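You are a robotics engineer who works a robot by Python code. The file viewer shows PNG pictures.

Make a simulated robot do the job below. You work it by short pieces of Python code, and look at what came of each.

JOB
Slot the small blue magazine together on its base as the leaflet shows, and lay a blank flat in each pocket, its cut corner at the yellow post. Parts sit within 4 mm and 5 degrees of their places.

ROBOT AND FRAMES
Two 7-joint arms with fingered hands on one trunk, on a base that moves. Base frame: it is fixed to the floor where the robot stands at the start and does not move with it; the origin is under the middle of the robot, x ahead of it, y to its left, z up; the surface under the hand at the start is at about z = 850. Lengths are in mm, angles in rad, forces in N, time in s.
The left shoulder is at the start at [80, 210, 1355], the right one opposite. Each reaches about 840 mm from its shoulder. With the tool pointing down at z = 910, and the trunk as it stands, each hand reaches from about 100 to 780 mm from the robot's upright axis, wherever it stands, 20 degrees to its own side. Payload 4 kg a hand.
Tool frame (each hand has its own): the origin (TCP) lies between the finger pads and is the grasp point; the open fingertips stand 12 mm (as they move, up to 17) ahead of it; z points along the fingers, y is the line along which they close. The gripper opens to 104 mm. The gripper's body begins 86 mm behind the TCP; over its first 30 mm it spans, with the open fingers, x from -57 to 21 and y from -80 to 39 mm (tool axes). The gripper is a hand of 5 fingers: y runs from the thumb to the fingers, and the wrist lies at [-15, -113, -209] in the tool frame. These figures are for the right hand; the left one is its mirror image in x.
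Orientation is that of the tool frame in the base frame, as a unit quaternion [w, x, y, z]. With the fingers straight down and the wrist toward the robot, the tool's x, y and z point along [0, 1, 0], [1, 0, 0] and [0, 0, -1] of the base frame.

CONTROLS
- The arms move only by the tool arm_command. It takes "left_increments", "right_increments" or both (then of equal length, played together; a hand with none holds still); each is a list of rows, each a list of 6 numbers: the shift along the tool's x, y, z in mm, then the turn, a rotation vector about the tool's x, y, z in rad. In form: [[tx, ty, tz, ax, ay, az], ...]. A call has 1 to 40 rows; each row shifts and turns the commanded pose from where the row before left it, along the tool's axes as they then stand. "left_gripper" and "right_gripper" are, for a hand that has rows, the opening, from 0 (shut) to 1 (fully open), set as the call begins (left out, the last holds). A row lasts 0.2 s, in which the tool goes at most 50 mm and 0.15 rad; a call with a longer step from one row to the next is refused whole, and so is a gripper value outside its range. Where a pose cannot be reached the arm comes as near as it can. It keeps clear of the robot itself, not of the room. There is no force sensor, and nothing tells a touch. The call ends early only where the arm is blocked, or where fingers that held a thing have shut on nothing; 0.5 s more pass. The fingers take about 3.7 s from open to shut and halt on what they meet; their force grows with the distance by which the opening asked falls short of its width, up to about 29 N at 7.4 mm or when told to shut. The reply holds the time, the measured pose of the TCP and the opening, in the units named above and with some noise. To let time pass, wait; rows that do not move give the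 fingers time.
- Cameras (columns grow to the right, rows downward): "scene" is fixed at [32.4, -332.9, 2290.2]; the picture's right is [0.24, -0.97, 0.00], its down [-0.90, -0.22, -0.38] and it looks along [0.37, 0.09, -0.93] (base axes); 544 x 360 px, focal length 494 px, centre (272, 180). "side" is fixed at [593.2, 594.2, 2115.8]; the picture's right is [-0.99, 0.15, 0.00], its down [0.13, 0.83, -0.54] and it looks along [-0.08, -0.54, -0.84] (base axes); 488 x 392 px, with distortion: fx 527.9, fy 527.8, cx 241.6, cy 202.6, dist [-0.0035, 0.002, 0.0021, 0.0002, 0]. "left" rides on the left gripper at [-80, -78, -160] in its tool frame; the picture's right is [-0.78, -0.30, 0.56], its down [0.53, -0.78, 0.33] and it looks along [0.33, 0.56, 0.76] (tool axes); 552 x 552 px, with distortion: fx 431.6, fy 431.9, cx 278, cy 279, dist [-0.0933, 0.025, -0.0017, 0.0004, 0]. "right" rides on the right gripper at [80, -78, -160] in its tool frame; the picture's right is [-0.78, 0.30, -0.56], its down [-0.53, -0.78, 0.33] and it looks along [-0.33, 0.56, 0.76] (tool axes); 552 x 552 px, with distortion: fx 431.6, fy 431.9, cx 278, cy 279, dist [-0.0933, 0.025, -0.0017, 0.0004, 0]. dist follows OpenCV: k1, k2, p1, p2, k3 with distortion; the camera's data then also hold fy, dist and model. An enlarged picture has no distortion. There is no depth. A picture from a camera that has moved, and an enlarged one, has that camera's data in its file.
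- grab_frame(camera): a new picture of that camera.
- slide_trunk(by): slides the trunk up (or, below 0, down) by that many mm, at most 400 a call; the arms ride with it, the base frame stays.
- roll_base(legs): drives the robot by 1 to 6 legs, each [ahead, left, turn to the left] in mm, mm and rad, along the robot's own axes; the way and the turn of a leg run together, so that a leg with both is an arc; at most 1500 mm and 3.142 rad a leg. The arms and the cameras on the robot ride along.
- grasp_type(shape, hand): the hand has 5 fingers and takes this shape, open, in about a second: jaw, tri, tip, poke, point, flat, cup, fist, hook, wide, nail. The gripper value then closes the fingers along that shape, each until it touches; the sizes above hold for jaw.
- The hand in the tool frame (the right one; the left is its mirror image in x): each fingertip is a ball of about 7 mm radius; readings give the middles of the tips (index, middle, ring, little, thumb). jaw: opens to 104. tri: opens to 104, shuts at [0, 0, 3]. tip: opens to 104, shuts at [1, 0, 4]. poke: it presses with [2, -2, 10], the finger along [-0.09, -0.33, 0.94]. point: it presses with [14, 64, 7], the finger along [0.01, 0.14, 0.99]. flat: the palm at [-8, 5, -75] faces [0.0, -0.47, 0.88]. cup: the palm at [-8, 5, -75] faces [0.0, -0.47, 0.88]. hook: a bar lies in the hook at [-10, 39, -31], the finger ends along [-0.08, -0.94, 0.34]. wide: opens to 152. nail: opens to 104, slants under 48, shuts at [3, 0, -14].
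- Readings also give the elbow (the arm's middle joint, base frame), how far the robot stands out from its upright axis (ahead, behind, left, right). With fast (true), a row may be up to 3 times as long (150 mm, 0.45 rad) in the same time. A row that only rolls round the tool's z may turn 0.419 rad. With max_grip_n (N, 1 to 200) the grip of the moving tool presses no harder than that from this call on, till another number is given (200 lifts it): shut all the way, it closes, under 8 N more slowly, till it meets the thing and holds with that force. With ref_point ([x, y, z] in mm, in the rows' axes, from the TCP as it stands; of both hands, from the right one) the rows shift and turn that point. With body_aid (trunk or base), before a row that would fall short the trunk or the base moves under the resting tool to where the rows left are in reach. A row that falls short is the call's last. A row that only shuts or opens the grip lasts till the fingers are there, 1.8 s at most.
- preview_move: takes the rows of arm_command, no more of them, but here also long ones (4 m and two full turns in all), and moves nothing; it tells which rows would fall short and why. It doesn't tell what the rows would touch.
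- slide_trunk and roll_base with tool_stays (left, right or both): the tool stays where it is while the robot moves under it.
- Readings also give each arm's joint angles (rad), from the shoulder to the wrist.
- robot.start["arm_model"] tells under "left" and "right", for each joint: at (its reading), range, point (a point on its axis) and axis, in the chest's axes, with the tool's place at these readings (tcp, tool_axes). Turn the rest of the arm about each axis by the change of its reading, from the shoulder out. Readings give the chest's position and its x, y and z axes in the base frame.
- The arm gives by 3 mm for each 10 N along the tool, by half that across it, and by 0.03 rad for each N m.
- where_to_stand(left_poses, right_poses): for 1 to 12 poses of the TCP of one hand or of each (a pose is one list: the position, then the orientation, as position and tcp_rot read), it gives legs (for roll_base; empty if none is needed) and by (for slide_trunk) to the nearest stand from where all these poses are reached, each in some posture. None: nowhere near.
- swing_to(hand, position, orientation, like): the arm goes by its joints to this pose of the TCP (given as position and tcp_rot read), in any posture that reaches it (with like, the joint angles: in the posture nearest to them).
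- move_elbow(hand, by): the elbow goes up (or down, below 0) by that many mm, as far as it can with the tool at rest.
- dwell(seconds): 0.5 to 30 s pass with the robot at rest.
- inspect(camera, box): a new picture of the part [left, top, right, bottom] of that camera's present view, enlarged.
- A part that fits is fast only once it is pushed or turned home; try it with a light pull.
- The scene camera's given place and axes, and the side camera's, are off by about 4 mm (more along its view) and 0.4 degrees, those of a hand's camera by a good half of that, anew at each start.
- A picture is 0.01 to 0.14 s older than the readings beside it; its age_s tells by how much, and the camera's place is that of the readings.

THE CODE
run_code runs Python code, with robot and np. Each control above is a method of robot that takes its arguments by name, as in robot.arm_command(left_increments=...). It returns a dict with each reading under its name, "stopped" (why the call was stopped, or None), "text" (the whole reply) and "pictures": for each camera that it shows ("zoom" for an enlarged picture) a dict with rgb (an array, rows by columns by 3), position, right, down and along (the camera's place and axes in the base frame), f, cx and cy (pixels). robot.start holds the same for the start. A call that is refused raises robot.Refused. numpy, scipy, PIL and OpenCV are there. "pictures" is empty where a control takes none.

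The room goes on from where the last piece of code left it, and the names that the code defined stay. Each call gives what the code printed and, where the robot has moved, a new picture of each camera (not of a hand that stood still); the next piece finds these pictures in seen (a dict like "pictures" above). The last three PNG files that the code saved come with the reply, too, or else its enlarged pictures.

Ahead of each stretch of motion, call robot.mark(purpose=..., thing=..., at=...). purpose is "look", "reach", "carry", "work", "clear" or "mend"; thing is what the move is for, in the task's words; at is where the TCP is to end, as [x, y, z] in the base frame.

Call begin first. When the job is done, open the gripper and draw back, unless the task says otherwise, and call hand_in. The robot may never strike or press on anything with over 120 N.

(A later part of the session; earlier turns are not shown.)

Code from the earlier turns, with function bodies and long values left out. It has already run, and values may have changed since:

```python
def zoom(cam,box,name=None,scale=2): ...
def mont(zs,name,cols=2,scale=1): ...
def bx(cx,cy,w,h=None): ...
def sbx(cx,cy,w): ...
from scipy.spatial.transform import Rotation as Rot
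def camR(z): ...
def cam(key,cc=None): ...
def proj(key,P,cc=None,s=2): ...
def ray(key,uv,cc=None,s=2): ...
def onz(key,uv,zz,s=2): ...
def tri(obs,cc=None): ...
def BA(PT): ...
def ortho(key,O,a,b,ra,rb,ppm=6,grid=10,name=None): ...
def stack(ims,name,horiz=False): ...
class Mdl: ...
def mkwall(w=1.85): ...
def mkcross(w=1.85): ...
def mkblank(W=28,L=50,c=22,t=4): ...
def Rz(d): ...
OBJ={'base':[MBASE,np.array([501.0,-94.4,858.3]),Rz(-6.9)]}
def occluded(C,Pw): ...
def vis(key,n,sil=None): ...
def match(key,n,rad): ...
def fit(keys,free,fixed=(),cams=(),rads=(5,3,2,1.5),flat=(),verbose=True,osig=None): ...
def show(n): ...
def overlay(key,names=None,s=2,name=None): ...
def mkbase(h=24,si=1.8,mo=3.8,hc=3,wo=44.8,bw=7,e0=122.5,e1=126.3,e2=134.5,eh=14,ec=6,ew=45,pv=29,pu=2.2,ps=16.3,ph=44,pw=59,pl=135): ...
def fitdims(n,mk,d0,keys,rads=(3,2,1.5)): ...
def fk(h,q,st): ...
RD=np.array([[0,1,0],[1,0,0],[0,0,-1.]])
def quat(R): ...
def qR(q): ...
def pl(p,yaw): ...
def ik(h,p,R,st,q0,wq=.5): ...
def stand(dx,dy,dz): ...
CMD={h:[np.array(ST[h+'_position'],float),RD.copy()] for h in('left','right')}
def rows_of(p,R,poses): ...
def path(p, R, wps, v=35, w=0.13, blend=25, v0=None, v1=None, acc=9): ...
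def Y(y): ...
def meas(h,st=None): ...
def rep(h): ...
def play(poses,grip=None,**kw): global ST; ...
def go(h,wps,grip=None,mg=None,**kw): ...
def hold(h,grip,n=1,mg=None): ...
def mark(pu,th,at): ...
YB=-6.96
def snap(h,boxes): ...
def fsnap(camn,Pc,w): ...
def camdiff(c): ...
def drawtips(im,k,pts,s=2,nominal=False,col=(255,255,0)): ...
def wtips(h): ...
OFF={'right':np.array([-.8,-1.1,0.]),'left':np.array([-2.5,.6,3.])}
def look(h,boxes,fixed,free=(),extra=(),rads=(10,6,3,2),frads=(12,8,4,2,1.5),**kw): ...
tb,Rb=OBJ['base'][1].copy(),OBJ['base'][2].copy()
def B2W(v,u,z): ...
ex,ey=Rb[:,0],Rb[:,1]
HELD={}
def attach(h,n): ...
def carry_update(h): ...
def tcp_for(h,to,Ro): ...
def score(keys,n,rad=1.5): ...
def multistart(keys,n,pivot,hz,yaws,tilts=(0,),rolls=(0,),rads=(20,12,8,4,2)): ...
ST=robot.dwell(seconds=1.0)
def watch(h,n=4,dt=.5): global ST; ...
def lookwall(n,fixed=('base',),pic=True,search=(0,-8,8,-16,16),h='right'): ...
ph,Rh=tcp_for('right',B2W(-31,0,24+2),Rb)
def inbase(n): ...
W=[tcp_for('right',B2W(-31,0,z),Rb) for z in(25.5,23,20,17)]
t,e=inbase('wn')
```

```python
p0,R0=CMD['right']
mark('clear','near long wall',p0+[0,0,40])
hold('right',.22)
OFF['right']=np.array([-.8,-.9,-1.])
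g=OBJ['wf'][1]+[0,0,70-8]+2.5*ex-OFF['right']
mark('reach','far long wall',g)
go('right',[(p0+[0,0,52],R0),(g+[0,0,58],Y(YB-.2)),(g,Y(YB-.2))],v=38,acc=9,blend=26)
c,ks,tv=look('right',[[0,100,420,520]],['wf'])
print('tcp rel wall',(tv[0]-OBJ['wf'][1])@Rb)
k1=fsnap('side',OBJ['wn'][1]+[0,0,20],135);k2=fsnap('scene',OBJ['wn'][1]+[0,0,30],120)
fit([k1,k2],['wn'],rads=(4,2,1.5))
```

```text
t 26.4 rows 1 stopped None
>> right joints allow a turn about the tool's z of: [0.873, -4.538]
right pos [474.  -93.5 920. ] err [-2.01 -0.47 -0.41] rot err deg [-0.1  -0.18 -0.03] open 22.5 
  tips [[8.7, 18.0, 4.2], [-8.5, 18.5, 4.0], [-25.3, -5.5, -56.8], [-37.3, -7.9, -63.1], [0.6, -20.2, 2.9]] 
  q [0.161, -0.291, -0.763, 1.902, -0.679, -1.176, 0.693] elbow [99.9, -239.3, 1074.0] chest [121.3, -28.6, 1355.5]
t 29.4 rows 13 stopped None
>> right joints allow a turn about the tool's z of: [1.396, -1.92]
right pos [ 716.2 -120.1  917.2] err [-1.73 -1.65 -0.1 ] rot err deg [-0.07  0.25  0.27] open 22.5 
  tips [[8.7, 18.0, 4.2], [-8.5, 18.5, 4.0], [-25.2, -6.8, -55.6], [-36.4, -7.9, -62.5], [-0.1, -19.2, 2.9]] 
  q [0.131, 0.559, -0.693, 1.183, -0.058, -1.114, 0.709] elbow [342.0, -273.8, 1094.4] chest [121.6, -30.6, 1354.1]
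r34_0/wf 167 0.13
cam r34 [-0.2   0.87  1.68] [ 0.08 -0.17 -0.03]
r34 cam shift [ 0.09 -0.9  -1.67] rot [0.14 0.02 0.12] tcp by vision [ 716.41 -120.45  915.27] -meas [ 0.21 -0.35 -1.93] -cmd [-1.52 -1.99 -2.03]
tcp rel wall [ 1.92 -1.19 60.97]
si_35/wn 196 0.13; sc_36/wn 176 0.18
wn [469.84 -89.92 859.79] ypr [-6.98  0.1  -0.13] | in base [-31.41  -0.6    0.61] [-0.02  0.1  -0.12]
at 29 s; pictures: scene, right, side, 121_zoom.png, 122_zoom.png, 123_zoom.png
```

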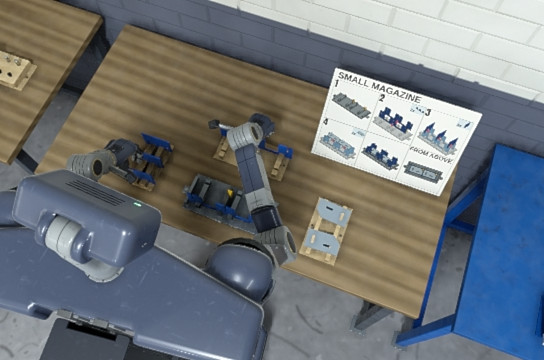

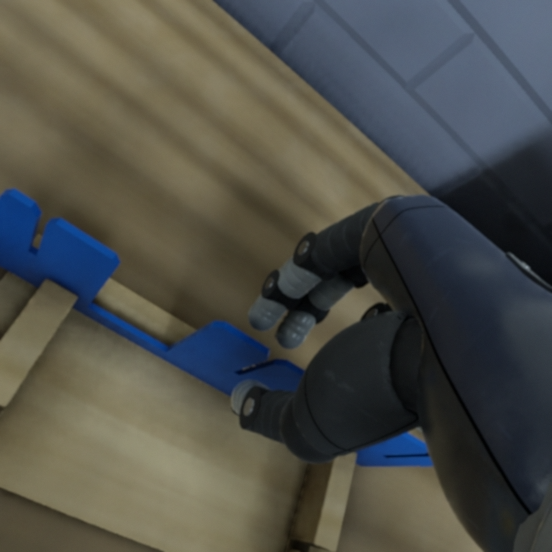

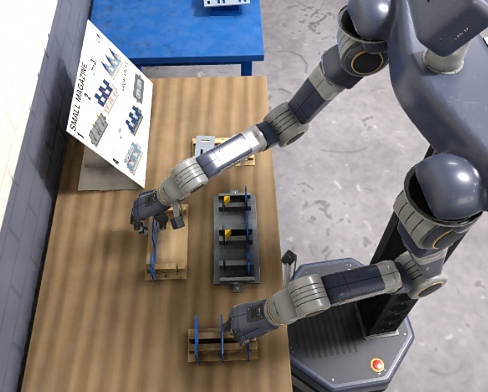

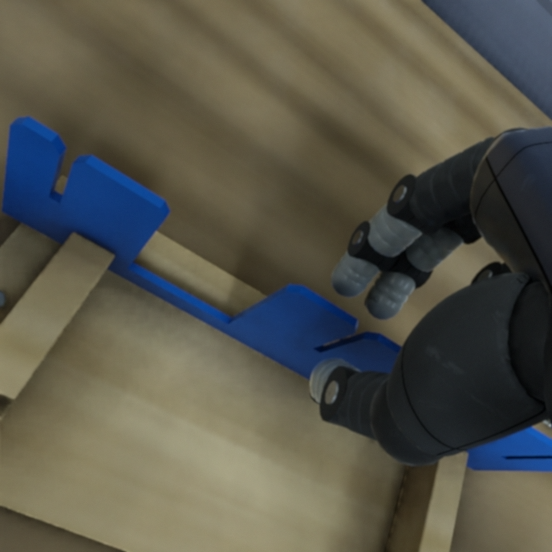

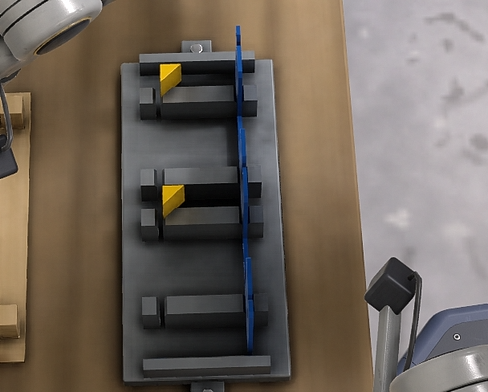

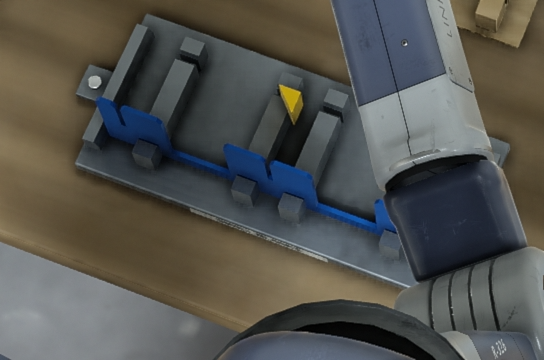

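```python
hold('right',0,1,mg=8)
T=np.array(ST['right_fingertips'])
if ST['right_opening']>3: hold('right',0,2)
attach('right','wf')
p0,R0=CMD['right']
ph,Rh=tcp_for('right',B2W(44,0,24+13),Rb)
mark('carry','far long wall',ph)
A=path(p0,R0,[(p0+[0,0,28],R0)],v=12,v0=5,v1=12,acc=4)
top=p0[2]+58
A+=path(*A[-1],[(np.r_[p0[:2],top],R0),(np.r_[ph[:2],top],Rh),(ph,Rh)],v=28,v0=16,v1=6,acc=6,blend=24)
play({'right':A});carry_update('right')
KK=lookwall('wf',fixed=('base','wn'))
```

```text
t 30.7 rows 1 stopped None
>> right joints allow a turn about the tool's z of: [1.396, -1.92]
right pos [ 716.  -120.2  917.1] err [-1.93 -1.75 -0.2 ] rot err deg [-0.07  0.25  0.19] open 0.6 
  tips [[7.5, 6.4, 2.8], [-9.6, 6.2, 4.4], [-25.2, -6.7, -57.9], [-35.6, -7.9, -62.5], [-0.3, -8.0, 3.0]] 
  q [0.131, 0.559, -0.693, 1.183, -0.059, -1.115, 0.709] elbow [342.0, -273.8, 1094.4] chest [121.6, -30.6, 1354.0]
in hand [-1.   -3.18 63.  ]
t 34.3 rows 15 stopped None
>> right joints allow a turn about the tool's z of: [0.873, -4.189]
right pos [547.2 -97.3 960.6] err [-0.88  0.5   1.43] rot err deg [-0.01  0.22  0.28] open 0.1 
  tips [[7.4, 6.1, 3.8], [-8.0, 5.4, 4.7], [-24.9, -5.1, -64.6], [-37.0, -5.9, -70.1], [-0.3, -8.0, 3.0]] 
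  q [0.215, 0.063, -0.791, 1.854, -0.365, -1.398, 0.681] elbow [205.3, -252.6, 1056.4] chest [120.7, -29.7, 1354.1]
r39_0/base 433 0.25; r39_0/wn 64 0.09
cam r39 [-0.83  0.1   0.95] [ 0.24 -0.05 -0.05]
r39 cam shift [ 0.23  0.25 -1.22] rot [ 0.07 -0.15  0.18] tcp by vision [548.13 -96.65 959.46] -meas [ 0.93  0.65 -1.14] -cmd [0.05 1.15 0.29]
r39_0/wf 237 0.25; si_37/wf 130 0.13; sc_38/wf 189 0.20
wf [542.87 -95.56 896.89] ypr [-10.43   2.78  -0.13] | in base [41.77  2.64 37.72] [-3.47  2.77 -0.11]
  in tool [ 0.39 -1.97 -7.35] [-3.72  2.68 -0.11]
at 34 s; pictures: scene, right, side, a.png
```

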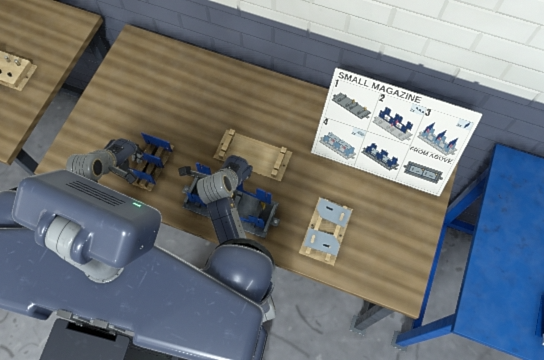

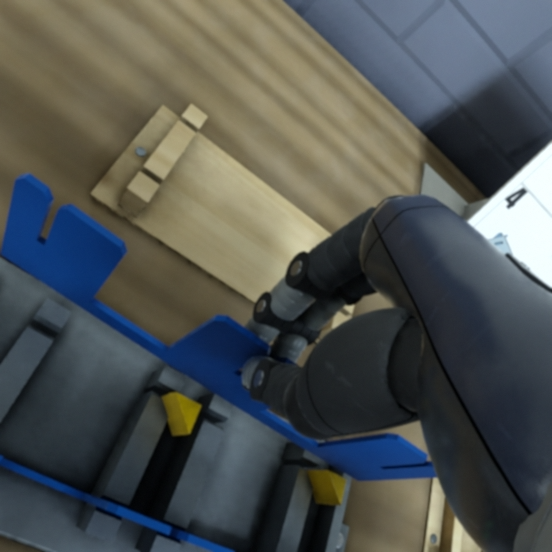

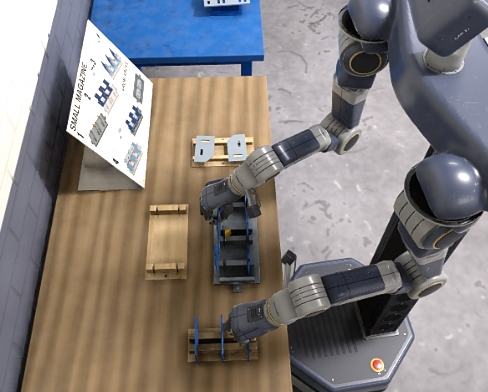

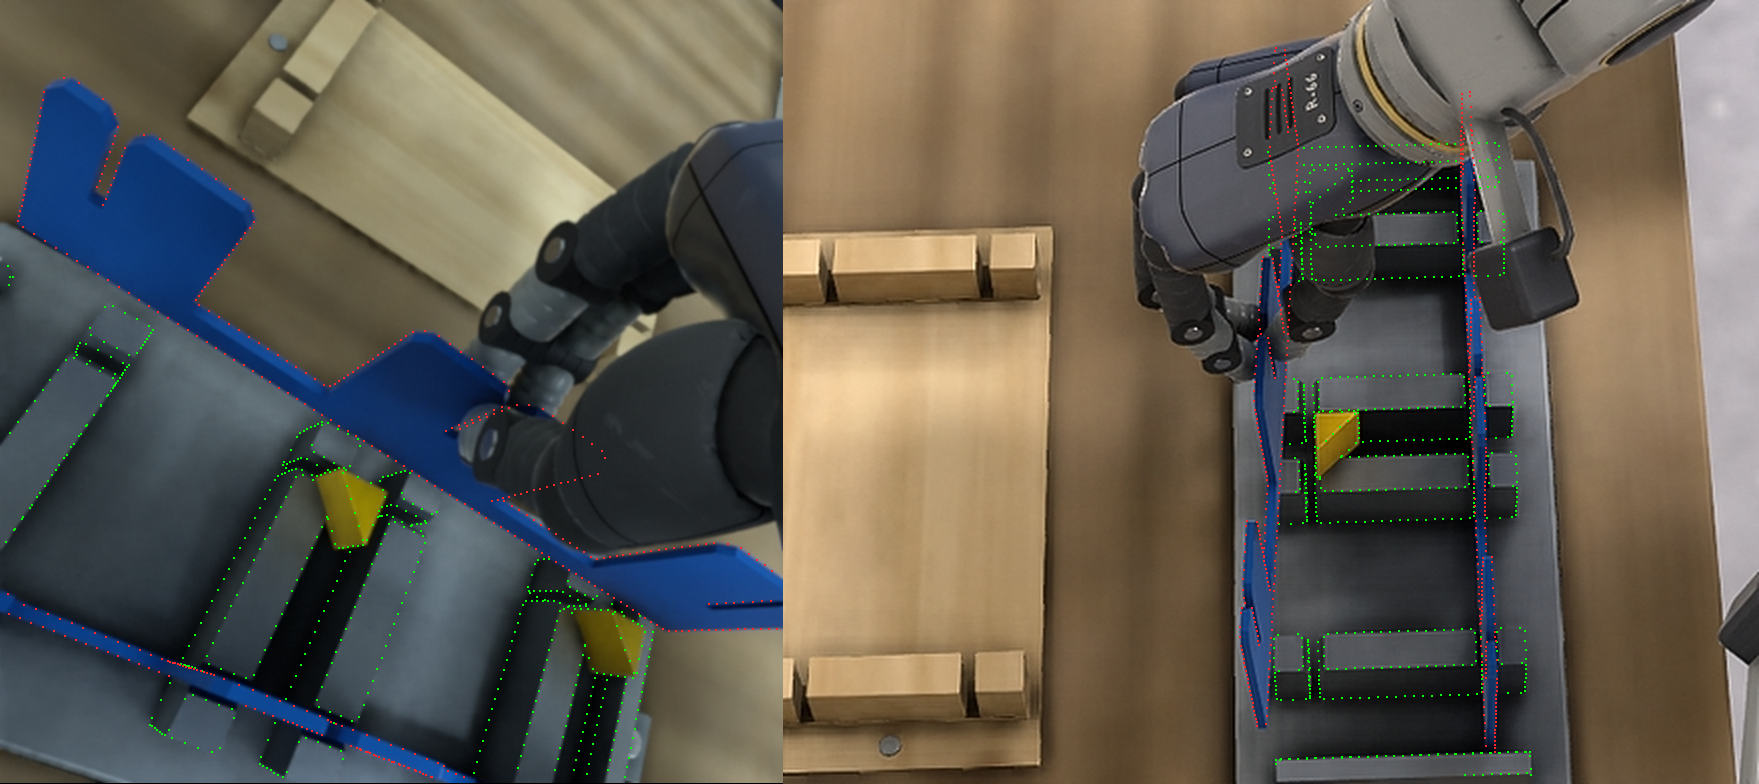

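```python
attach('right','wf')
ph,Rh=tcp_for('right',B2W(31.8,0,24+3),Rb)
mark('carry','far long wall',ph)
go('right',[(ph,Rh)],v=8,w=.035,acc=4);carry_update('right')
KK=lookwall('wf',fixed=('base','wn'))
```

```text
in hand [ 1.63 -5.43 62.28]
t 35.5 rows 4 stopped None
>> right joints allow a turn about the tool's z of: [1.047, -4.189]
right pos [534.4 -97.7 949.5] err [-0.58  0.96  0.85] rot err deg [0.11 0.24 0.14] open 0.1 
  tips [[9.9, 5.9, 4.4], [-8.0, 5.4, 4.7], [-24.9, -5.1, -64.6], [-37.0, -5.9, -70.1], [-0.3, -8.0, 3.0]] 
  q [0.237, -0.072, -0.764, 1.885, -0.426, -1.251, 0.588] elbow [162.6, -244.9, 1056.5] chest [120.3, -29.6, 1354.1]
r42_0/base 384 0.31; r42_0/wn 84 0.28
cam r42 [-1.02  1.03  1.37] [ 0.05  0.04 -0.08]
r42 cam shift [-0.27 -0.2  -1.97] rot [-0.07 -0.03  0.08] tcp by vision [534.33 -97.97 947.68] -meas [-0.07 -0.27 -1.82] -cmd [-0.65  0.69 -0.97]
r42_0/wf 221 0.31; si_40/wf 114 0.09; sc_41/wf 198 0.26
wf [531.14 -96.62 886.1 ] ypr [-6.92  1.76 -0.29] | in base [30.25  0.18 26.92] [ 0.04  1.76 -0.27]
  in tool [ 1.37 -0.73 -8.42] [-3.43  4.31 -0.37]
at 35 s; pictures: scene, right, side, a.png
```

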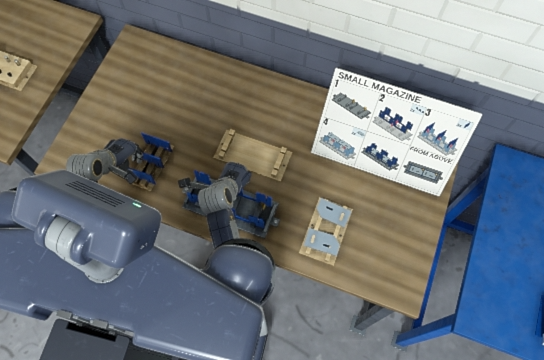

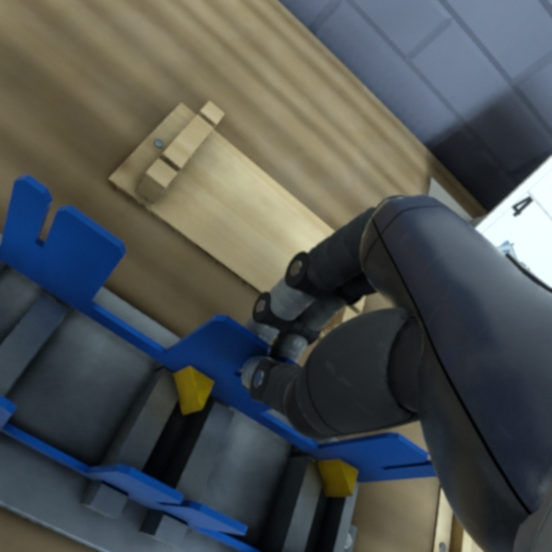

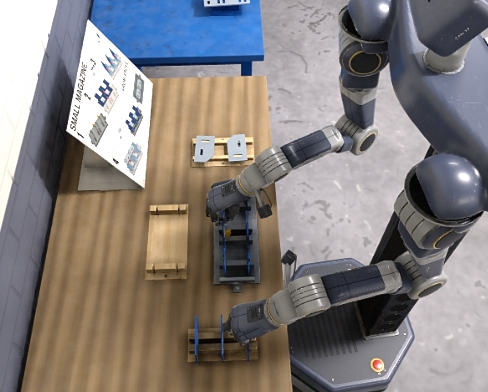

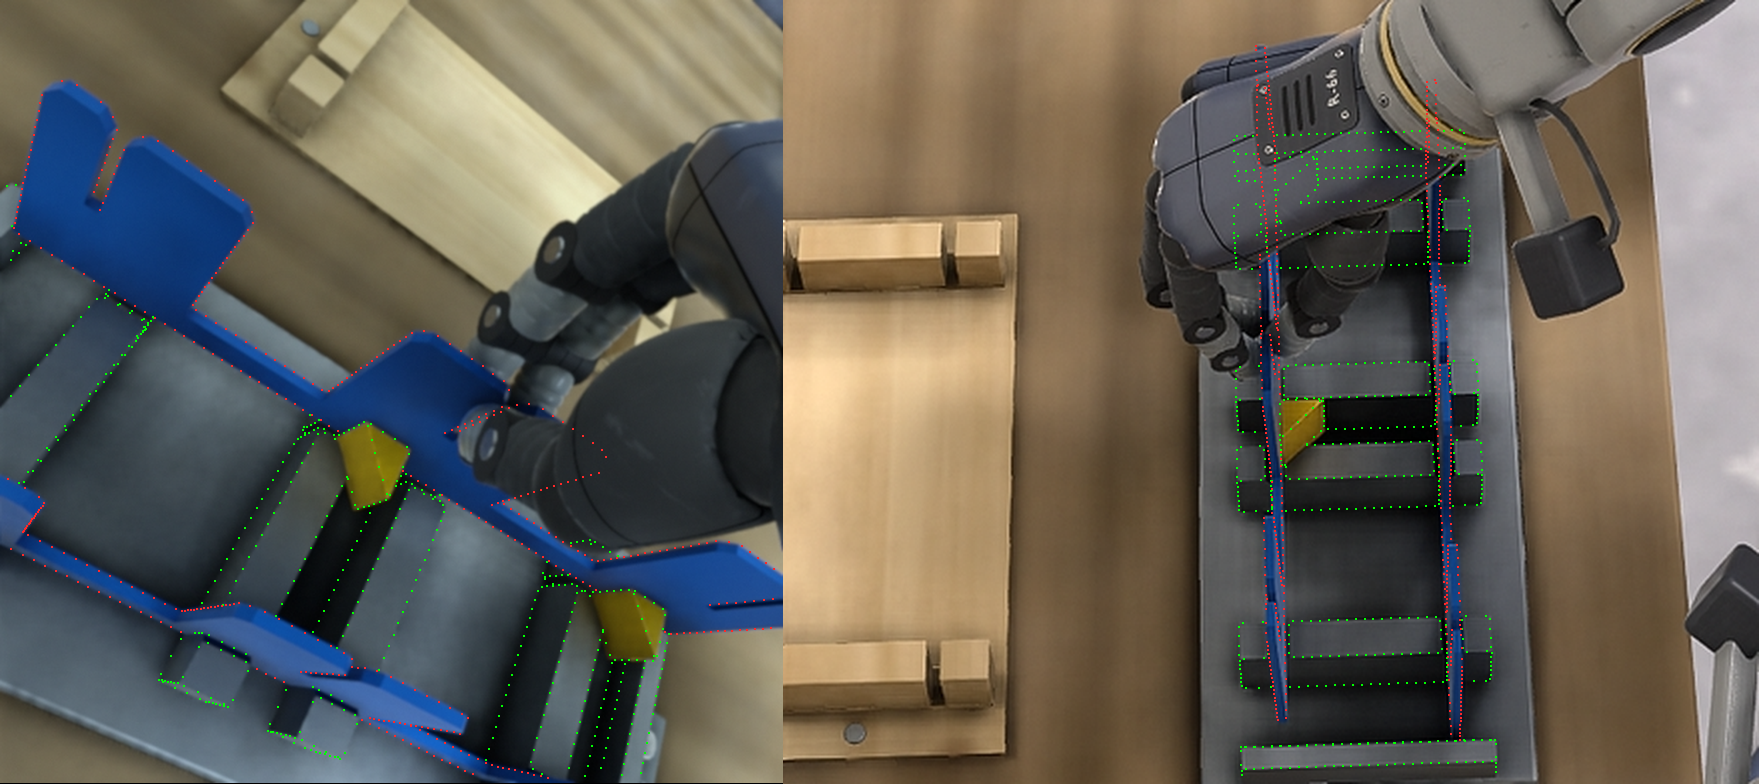

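```python
attach('right','wf')
p0,R0=CMD['right']
mark('work','far long wall',p0-[0,0,28])
play({'right':[(p0-[0,0,d]-.2*ey,R0) for d in(2.5,5.5,9.5)]});carry_update('right')
KK=lookwall('wf',fixed=('base','wn'))
t,e=inbase('wf')
if t[2]<20.5 and abs(t[0]-31)<1 and abs(e[2])<1.5:
    attach('right','wf');p0,R0=CMD['right']
    dv=31-(t[0]+58*np.radians(e[1]))
    go('right',[(p0+Rb@[dv,-t[1]-.2,-t[2]-1.2],R0)],v=6,v0=4,v1=3,acc=2);carry_update('right')
    KK=lookwall('wf',fixed=('base','wn'))
```

```text
in hand [ 1.9  -6.97 62.29]
t 36.5 rows 3 stopped None
>> right joints allow a turn about the tool's z of: [1.047, -4.189]
right pos [531.5 -99.4 940.4] err [-3.46 -0.54  1.25] rot err deg [0.12 0.4  0.06] open 0.1 
  tips [[9.9, 5.9, 4.4], [-8.0, 5.4, 4.7], [-24.5, -3.8, -65.0], [-37.0, -5.9, -70.1], [-0.3, -8.0, 3.0]] 
  q [0.241, -0.098, -0.752, 1.869, -0.436, -1.21, 0.585] elbow [153.4, -243.1, 1058.3] chest [120.5, -29.7, 1354.1]
r45_0/base 339 0.26; r45_0/wn 102 0.27
cam r45 [-0.16  0.69  0.43] [ 0.07 -0.02 -0.09]
r45 cam shift [-0.34 -0.37 -0.66] rot [-0.02 -0.01  0.12] tcp by vision [531.37 -99.66 939.78] -meas [-0.13 -0.26 -0.62] -cmd [-3.58 -0.8   0.64]
r45_0/wf 197 0.23; si_43/wf 153 0.23; sc_44/wf 179 0.22
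wf [531.57 -98.85 876.89] ypr [-7.1  -0.15 -0.98] | in base [30.95 -1.99 17.72] [-0.14 -0.16 -0.97]
  in tool [ 2.02  0.33 -7.1 ] [-3.57  2.21 -1.11]
in hand [-0.11 -6.37 62.02]
t 37.8 rows 5 stopped None
>> right joints allow a turn about the tool's z of: [1.222, -4.189]
right pos [532.4 -97.6 921.8] err [-2.98 -0.49  1.57] rot err deg [0.03 0.32 0.05] open 0.1 
  tips [[9.9, 5.9, 4.4], [-8.0, 5.4, 4.7], [-24.5, -3.8, -65.0], [-37.0, -5.9, -70.1], [-0.3, -8.0, 3.0]] 
  q [0.241, -0.113, -0.744, 1.817, -0.454, -1.147, 0.606] elbow [152.0, -241.6, 1060.0] chest [119.7, -31.1, 1355.8]
r48_0/base 333 0.29; r48_0/wn 102 0.30
cam r48 [-0.93  1.25  2.06] [ 0.06 -0.03 -0.13]
r48 cam shift [-0.03 -0.63 -2.5 ] rot [-0.03  0.02  0.14] tcp by vision [532.54 -98.14 919.33] -meas [ 0.14 -0.54 -2.47] -cmd [-2.84 -1.02 -0.9 ]
r48_0/wf 161 0.23; si_46/wf 125 0.15; sc_47/wf 167 0.21
wf [531.62 -96.22 859.28] ypr [-6.98  0.33 -0.1 ] | in base [30.68  0.64  0.11] [-0.02  0.32 -0.09]
  in tool [ 1.94 -0.21 -9.98] [-3.47  2.75 -0.13]
at 38 s; pictures: scene, right, side, a.png
```

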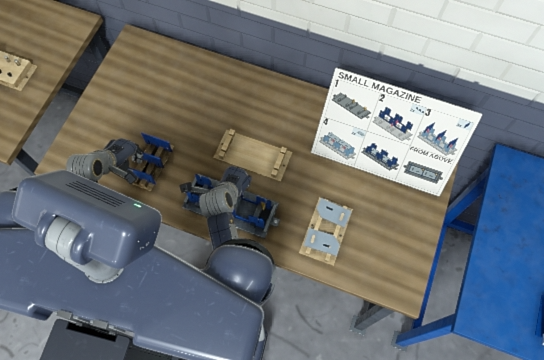

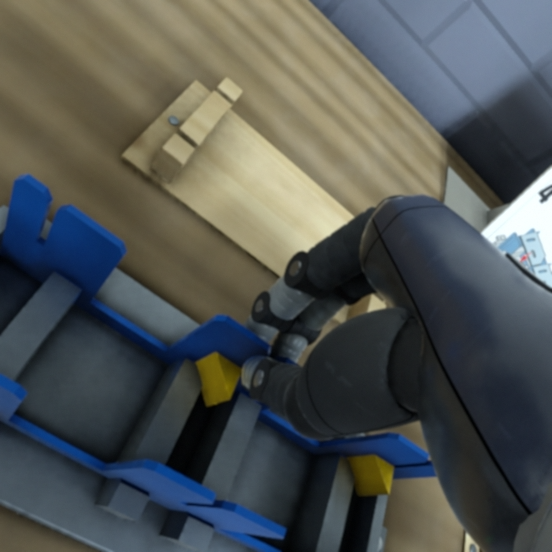

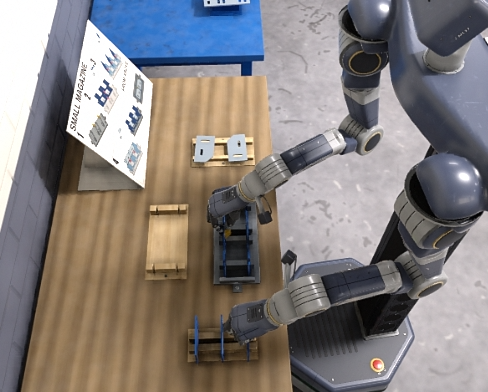

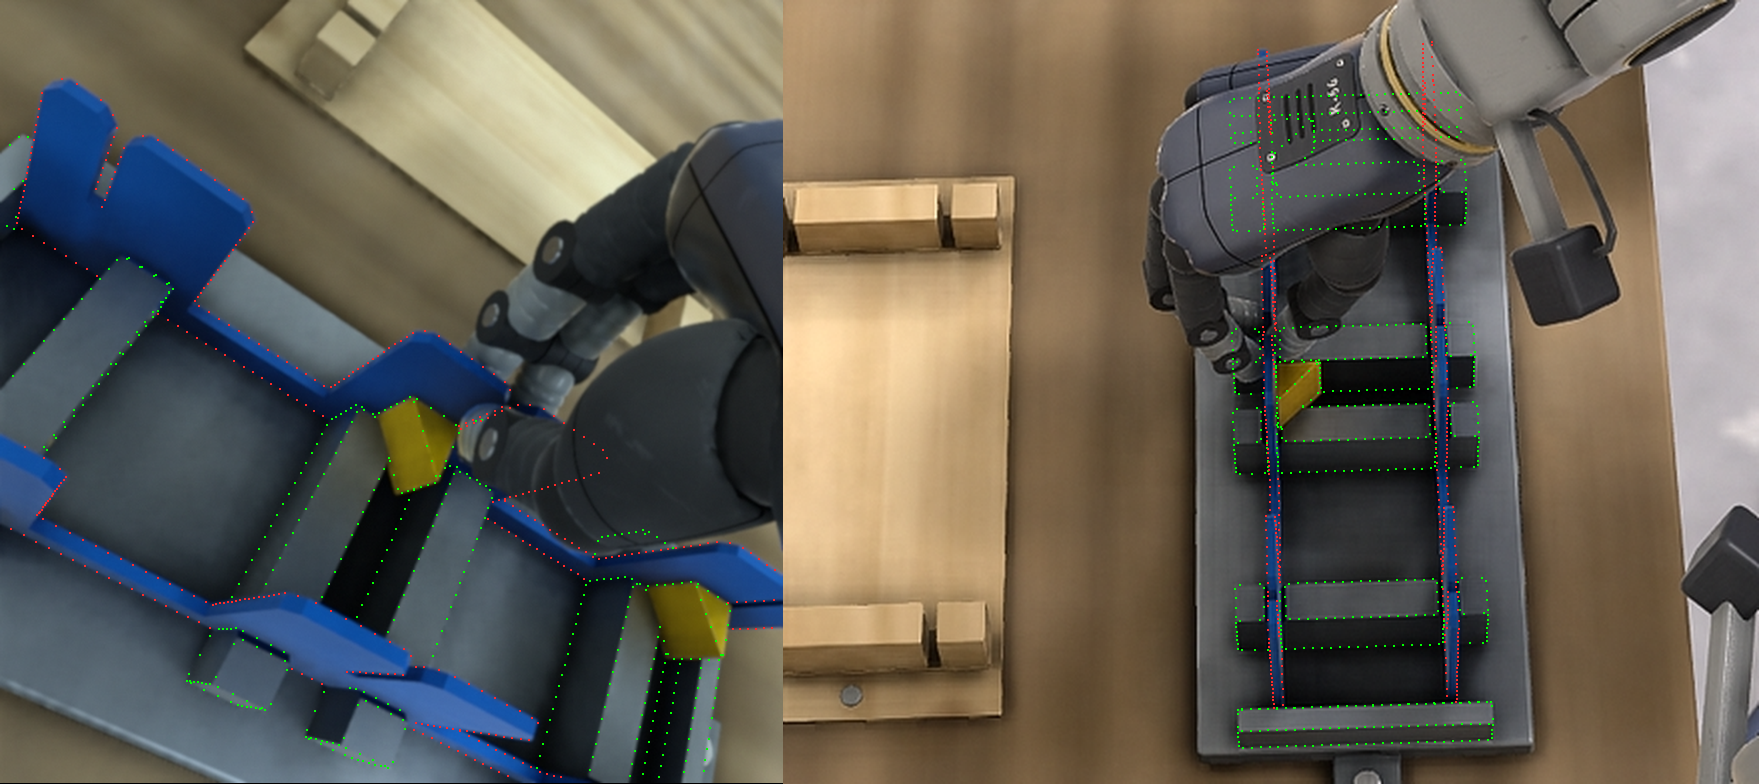

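```python
kR=fsnap('scene',meas('right')[0]+[0,-30,50],60);mR=meas('right')
kL=fsnap('side',meas('left')[0]+[0,30,50],60);mL=meas('left')
p0,R0=CMD['right']
mark('clear','far long wall',p0+[0,0,40])
hold('right',.2)
yb=Rot.from_matrix(OBJ['bn'][2]).as_euler('ZYX',degrees=True)[0]
hv=OBJ['bn'][1]+[0,0,60]
A=path(p0,R0,[(p0+[0,0,48],R0),(np.r_[hv[:2],p0[2]+48],Y(yb)),(hv,Y(yb))],v=38,acc=9,blend=24)
g=OBJ['c3'][1]+[0,0,70-10]+1.5*ex-OFF['left']
mark('reach','first cross plate',g)
B=path(*CMD['left'],[(g,Y(YB+.2))],v=12,acc=5)
B=[tuple(CMD['left'])]*(len(A)-len(B))+B
play({'right':A,'left':B})
c,ks,tv=look('left',[[180,130,520,470]],['c1','c2','c3'])
print('tcp rel plate',(tv[0]-OBJ['c3'][1])@Rb)
k1=fsnap('side',B2W(0,0,30),135);k2=fsnap('scene',B2W(0,0,30),120)
fit([k1,k2],['wn','wf'],rads=(4,2,1.5))
stack([overlay(kR,['wf']),overlay(kL,['c3'])],'a.png',True)
stack([overlay(ks[0],s=1.42),overlay(k1)],'b.png',True)
```

```text
t 39.3 rows 1 stopped None
>> right joints allow a turn about the tool's z of: [1.222, -4.189]
right pos [531.9 -98.6 921.5] err [-3.48 -1.49  1.27] rot err deg [0.12 0.4  0.06] open 21.9 
  tips [[9.1, 16.8, 3.4], [-9.1, 17.2, 4.2], [-25.0, -5.6, -58.0], [-38.5, -7.4, -62.3], [-0.1, -17.8, 3.1]] 
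  q [0.241, -0.113, -0.742, 1.813, -0.454, -1.143, 0.606] elbow [148.7, -239.2, 1057.4] chest [119.7, -30.7, 1355.7]
t 43.3 rows 14 stopped None
>> left joints allow a turn about the tool's z of: [3.665, -1.745]
>> right joints allow a turn about the tool's z of: [1.92, -1.222]
right pos [ 452.2 -391.3  929.5] err [-0.75 -0.67  0.38] rot err deg [0.08 0.08 0.03] open 22.1 
  tips [[9.1, 16.8, 3.4], [-9.1, 17.2, 4.2], [-25.0, -7.1, -55.0], [-36.0, -9.1, -60.8], [-0.1, -17.8, 3.1]] 
  q [0.653, -0.211, 0.171, 1.957, 0.478, -1.272, -0.77] elbow [136.6, -186.1, 1065.1] chest [119.4, -31.3, 1356.1]
left pos [518.1 195.8 913.8] err [-2.03 -0.59  1.61] rot err deg [ 0.26  0.23 -0.37] open 26.4 
  tips [[-9.3, 19.7, 3.4], [9.2, 20.0, 4.2], [23.9, -7.0, -56.0], [36.0, -10.3, -62.1], [-0.5, -21.1, 3.2]] 
  q [0.216, -0.211, -0.009, 1.908, 0.22, -1.089, -0.377] elbow [116.5, 161.6, 1064.8] chest [119.4, -31.3, 1356.1]
l51_0/c1 63 0.15; l51_0/c2 71 0.17; l51_0/c3 55 0.13
cam l51 [-0.56  1.74 -3.96] [ 0.16 -0.11  0.09]
l51 cam shift [-3.34  0.45  2.76] rot [ 0.07 -0.16 -0.12] tcp by vision [515.35 196.26 916.89] -meas [-2.75  0.46  3.09] -cmd [-4.78 -0.13  4.7 ]
tcp rel plate [-0.68 -1.01 61.7 ]
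si_52/wn 205 0.10; si_52/wf 242 0.19; sc_53/wn 221 0.20; sc_53/wf 221 0.15
wn [469.92 -89.86 859.48] ypr [-6.98  0.09 -0.02] | in base [-31.34  -0.52   0.3 ] [-0.02  0.09 -0.01]
wf [531.91 -96.09 858.5 ] ypr [-6.95 -0.14  0.08] | in base [30.96  0.8  -0.67] [ 0.01 -0.14  0.09]
at 43 s; pictures: scene, right, left, side, b.png
```

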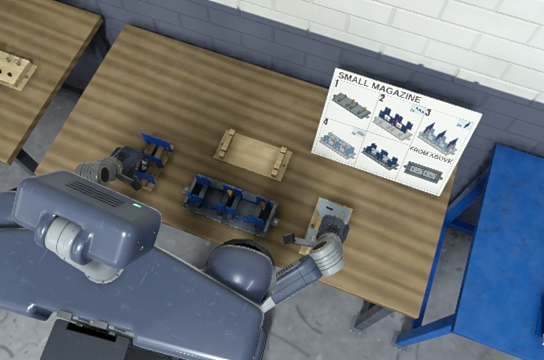

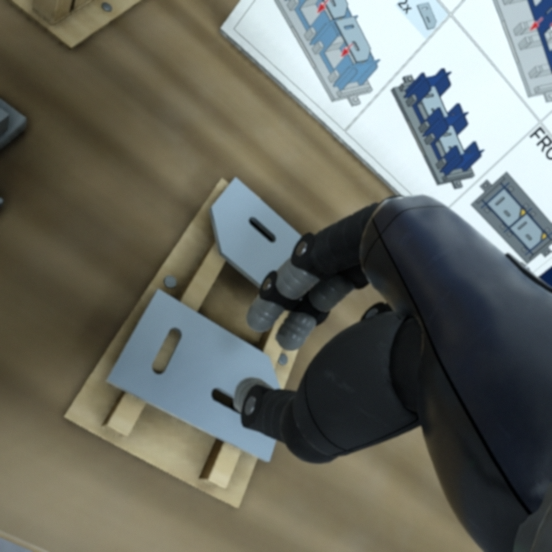

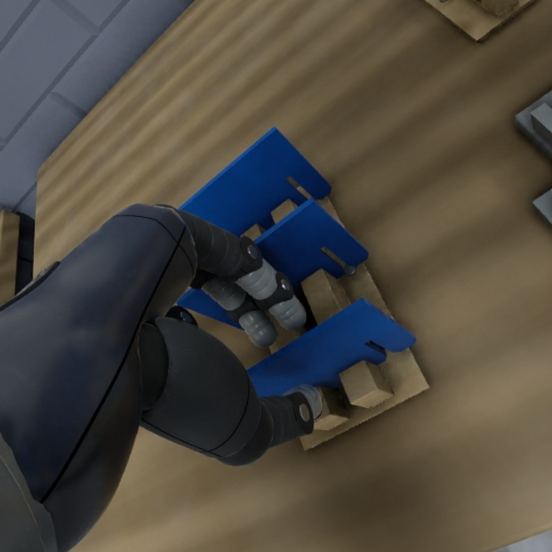

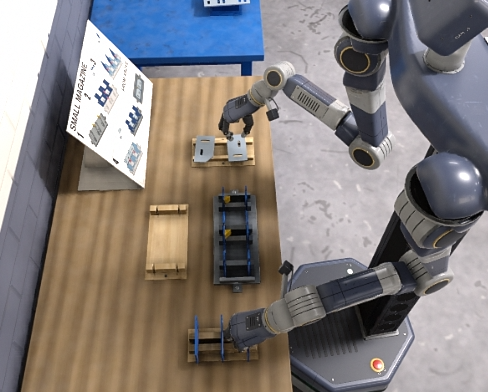

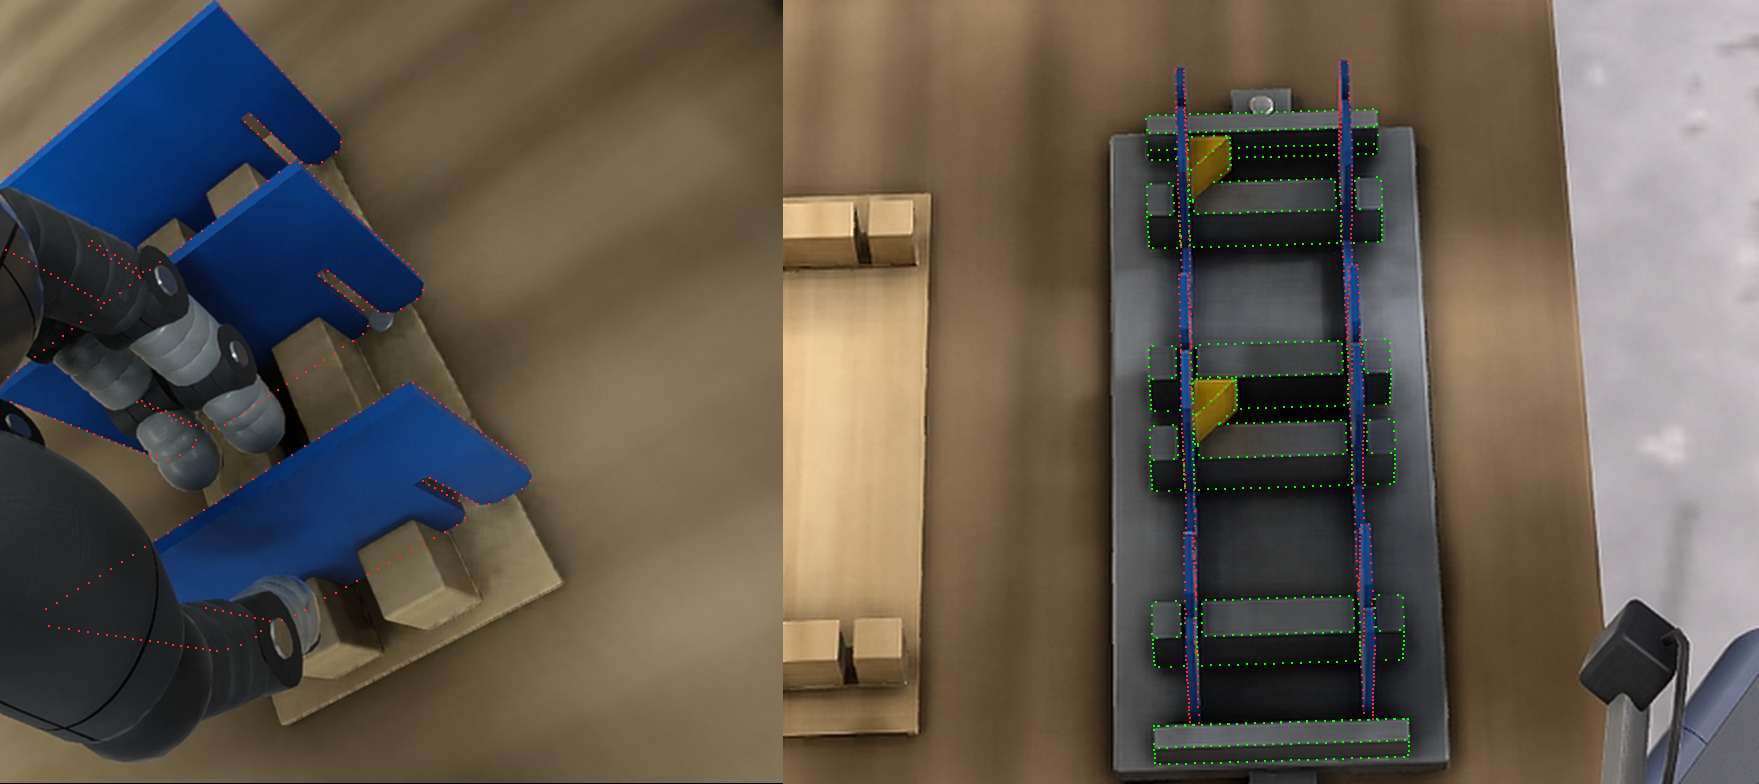

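```python
for n,v,u in(('wn',-31.3,-.5),('wf',30.9,.55)): OBJ[n][1]=B2W(v,u,0);OBJ[n][2]=Rb.copy()
RC=Rb@Rz(-89.2)
def carry_cross(n,u,label,bias=np.zeros(3),Rbias=np.eye(3),zh=82):
    hold('left',0,1,mg=8)
    if ST['left_opening']>3.5: hold('left',0,2)
    attach('left',n)
    p0,R0=CMD['left']
    _,t,Rr=HELD['left'];HELD['left']=(n,t+bias,Rr@Rbias)
    ph,Rh=tcp_for('left',B2W(-.2,u,zh),RC)
    mark('carry',label,ph)
    A=path(p0,R0,[(p0+[0,0,28],R0)],v=13,v0=5,v1=13,acc=4)
    top=ph[2]+12
    A+=path(*A[-1],[(np.r_[p0[:2],top],R0),(np.r_[ph[:2],top],Rh),(ph,Rh)],v=30,w=.14,v0=17,v1=6,acc=6,blend=22)
    pv=robot.preview_move(left_increments=rows_of(*CMD['left'],A))['text']
    assert 'every row' in pv,pv
    play({'left':A});carry_update('left')
def lookcross(n,fixed,pic=True,search=(0,-6,6)):
    k1=fsnap('side',OBJ[n][1]+[0,0,20],85);k2=fsnap('scene',OBJ[n][1]+[0,0,25],85)
    c,ks,tv=look('left',[[152,130,552,530]],list(fixed));K=ks+[k1,k2]
    t0,R0=OBJ[n][1].copy(),OBJ[n][2].copy();piv=t0+R0@[0,0,58];best=None
    for y in search:
        OBJ[n][2]=Rz(y)@R0;OBJ[n][1]=piv-OBJ[n][2]@[0,0,58]
        try: fit(K,[n],rads=(16,10,6,3,2),verbose=False,osig=(5,.1))
        except Exception: continue
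        s=score(K,n)
        if best is None or s>best[0]: best=(s,OBJ[n][1].copy(),OBJ[n][2].copy())
    OBJ[n][1:]=best[1:];fit(K,[n],rads=(2,1.5))
    print('  in tool',(OBJ[n][1]+OBJ[n][2]@[0,0,70]-tv[0])@tv[1],Rot.from_matrix(RD@tv[1].T@OBJ[n][2]).as_euler('ZYX',degrees=True))
    if pic: stack([overlay(ks[0],s=1.3),overlay(k1,s=1.8).crop((140,0,740,706)),overlay(k2,s=2).crop((244,0,844,720))],'a.png',True)
    return K
carry_cross('c3',106,'first cross plate',bias=np.array([0,2.,0]))
KK=lookcross('c3',['base','wn','wf'])
```

```text
t 44.6 rows 1 stopped None
>> left joints allow a turn about the tool's z of: [3.665, -1.745]
left pos [517.  194.2 914.2] err [-3.13 -2.19  2.01] rot err deg [ 0.26  0.23 -0.37] open 0.1 
  tips [[-8.7, 4.5, 3.9], [9.3, 5.4, 3.6], [24.8, -6.9, -55.9], [35.9, -7.8, -63.4], [-0.2, -10.4, 3.2]] 
  q [0.216, -0.211, -0.009, 1.906, 0.218, -1.087, -0.375] elbow [116.5, 161.6, 1064.8] chest [119.4, -31.3, 1356.1]
in hand [ 0.31 -4.05 57.  ]
t 49.3 rows 21 stopped None
>> left joints allow a turn about the tool's z of: [2.618, -2.443]
left pos [ 509.8   10.6 1000. ] err [-3.38  0.37  1.84] rot err deg [0.12 0.05 0.14] open 0.2 
  tips [[-9.0, 4.1, 3.9], [9.7, 5.2, 4.4], [24.6, -3.5, -65.1], [37.5, -5.2, -70.6], [-0.5, -9.0, 2.4]] 
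  q [0.003, 0.335, -0.218, 1.679, 0.747, -1.838, -1.201] elbow [277.8, 188.0, 1064.4] chest [120.2, -31.5, 1356.1]
l56_0/base 577 0.17; l56_0/wn 143 0.19; l56_0/wf 117 0.14
cam l56 [ 2.55  0.95 -5.64] [ 0.25 -0.2  -0.15]
l56 cam shift [-2.86  4.95  2.56] rot [-0.35  0.03  0.04] tcp by vision [ 506.91   14.63 1003.04] -meas [-2.89  4.03  3.04] -cmd [-6.26  4.4   4.88]
l56_0/c3 65 0.13; sc_55/c3 49 0.14
c3 [509.24  16.49 942.12] ypr [-96.5    2.53  -1.15] | in base [ -5.2  109.79  82.96] [-89.54   2.54  -1.15]
  in tool [ 3.5   1.07 -8.99] [-0.7   2.88 -1.16]
at 49 s; pictures: scene, left, side, a.png
```

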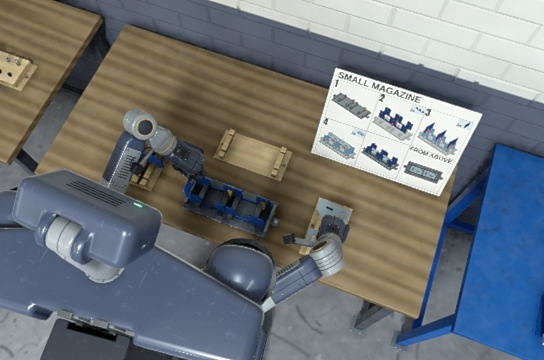

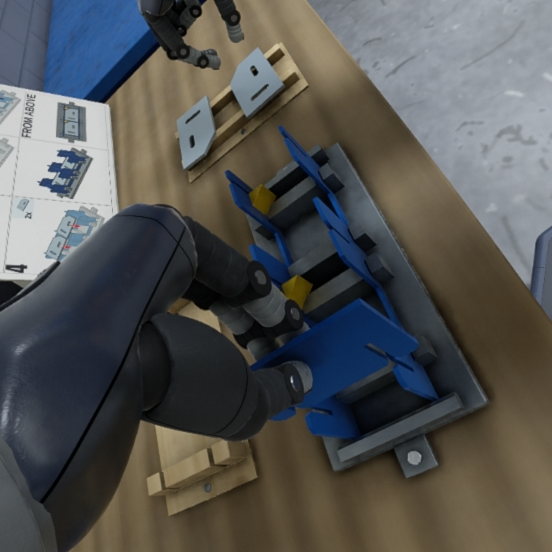

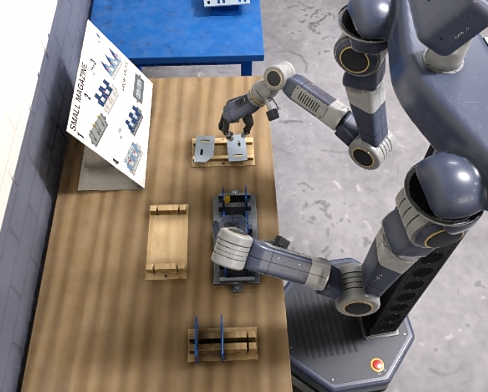

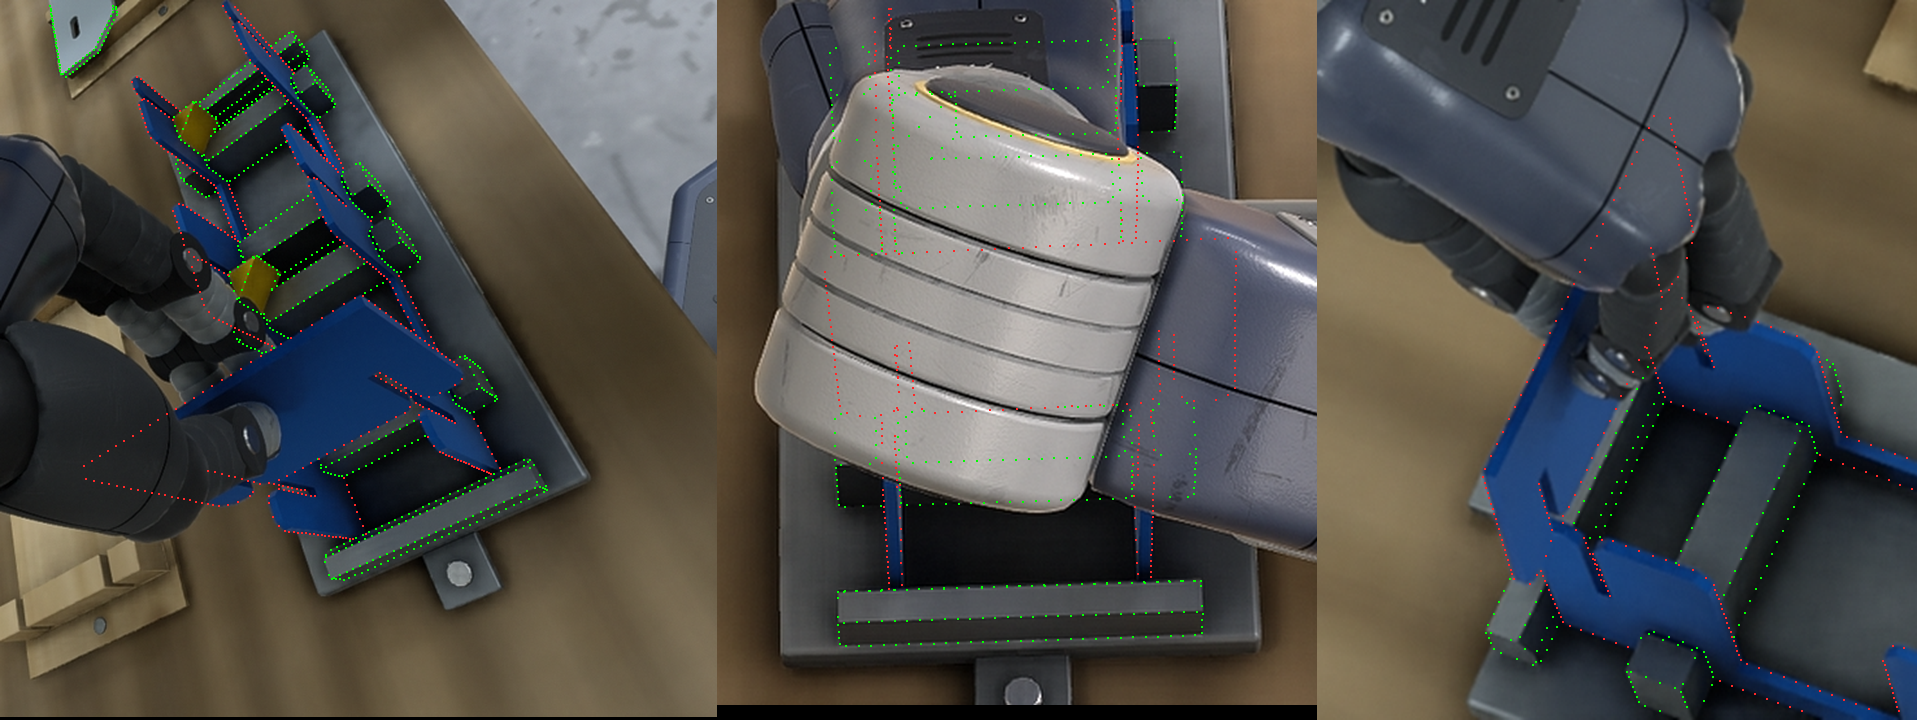

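```python
def align_cross(n,u,fixed,label):
    attach('left',n)
    ph,Rh=tcp_for('left',B2W(-.2,u,71.5),RC)
    mark('carry',label,ph)
    go('left',[(ph,Rh)],v=8,w=.03,acc=4);carry_update('left')
    return lookcross(n,fixed,search=(0,))
def enter_cross(n,u,fixed,label):
    attach('left',n)
    mark('work',label,tcp_for('left',B2W(-.2,u,0),RC)[0])
    play({'left':[tcp_for('left',B2W(-.2,u,z),RC) for z in(68.5,65,61,56,50)]});carry_update('left')
    return lookcross(n,fixed,search=(0,))
FX=['base','wn','wf']
KK=align_cross('c3',106,FX,'first cross plate')
t,e=inbase('c3')
if abs(t[0])<2.5 and abs(t[1]-106)<2.5 and abs(e[0]+89.2)<2.5:
    KK=enter_cross('c3',106,FX,'first cross plate')
```

```text
in hand [-4.62 -5.92 56.03]
t 50.3 rows 3 stopped None
>> left joints allow a turn about the tool's z of: [2.618, -2.618]
left pos [515.3   8.  987.5] err [-1.56 -0.48  0.52] rot err deg [0.2  0.01 0.05] open 0.2 
  tips [[-9.0, 4.1, 3.9], [9.7, 5.2, 4.4], [24.6, -3.5, -65.1], [37.5, -5.2, -70.6], [-0.5, -9.0, 2.4]] 
  q [0.014, 0.307, -0.206, 1.649, 0.766, -1.778, -1.258] elbow [270.2, 183.4, 1064.1] chest [120.9, -31.3, 1354.6]
l59_0/base 593 0.16; l59_0/wn 144 0.22; l59_0/wf 123 0.17
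cam l59 [ 2.12  1.05 -5.69] [0.16 0.03 0.1 ]
l59 cam shift [-2.57  5.    2.53] rot [-0.07  0.01 -0.18] tcp by vision [512.42  12.58 990.12] -meas [-2.88  4.58  2.62] -cmd [-4.44  4.1   3.14]
l59_0/c3 56 0.13; sc_58/c3 35 0.13
c3 [515.55  11.17 929.76] ypr [-96.26   0.3    0.08] | in base [  1.71 105.27  70.6 ] [-89.3    0.31   0.09]
  in tool [ 3.34  1.87 -9.5 ] [-0.5   2.82 -1.09]
in hand [-2.75 -5.2  57.  ]
t 51.6 rows 5 stopped None
>> left joints allow a turn about the tool's z of: [2.618, -2.618]
left pos [514.8  10.1 968.1] err [-0.38  0.37  1.71] rot err deg [-0.18  0.27  0.15] open 0.2 
  tips [[-9.0, 4.1, 3.9], [9.7, 5.2, 4.4], [24.6, -3.5, -65.1], [37.5, -5.2, -70.6], [-0.5, -9.0, 2.4]] 
  q [0.024, 0.276, -0.202, 1.607, 0.764, -1.735, -1.314] elbow [262.0, 187.4, 1058.5] chest [120.7, -31.2, 1354.6]
l62_0/base 553 0.19; l62_0/wn 133 0.20; l62_0/wf 115 0.15
cam l62 [ 3.31  1.63 -6.09] [ 0.24 -0.22  0.04]
l62 cam shift [-3.21  6.07  1.9 ] rot [-0.3  -0.1  -0.09] tcp by vision [511.71  15.24 970.62] -meas [-3.09  5.14  2.52] -cmd [-3.46  5.51  4.23]
l62_0/c3 56 0.20; sc_61/c3 41 0.21
c3 [514.02  12.73 908.97] ypr [-96.15  -0.35  -0.14] | in base [  0.01 106.64  49.81] [-89.19  -0.34  -0.13]
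  in tool [ 2.85  2.35 -8.18] [-0.69  3.1  -1.14]
at 52 s; pictures: scene, left, side, a.png
```

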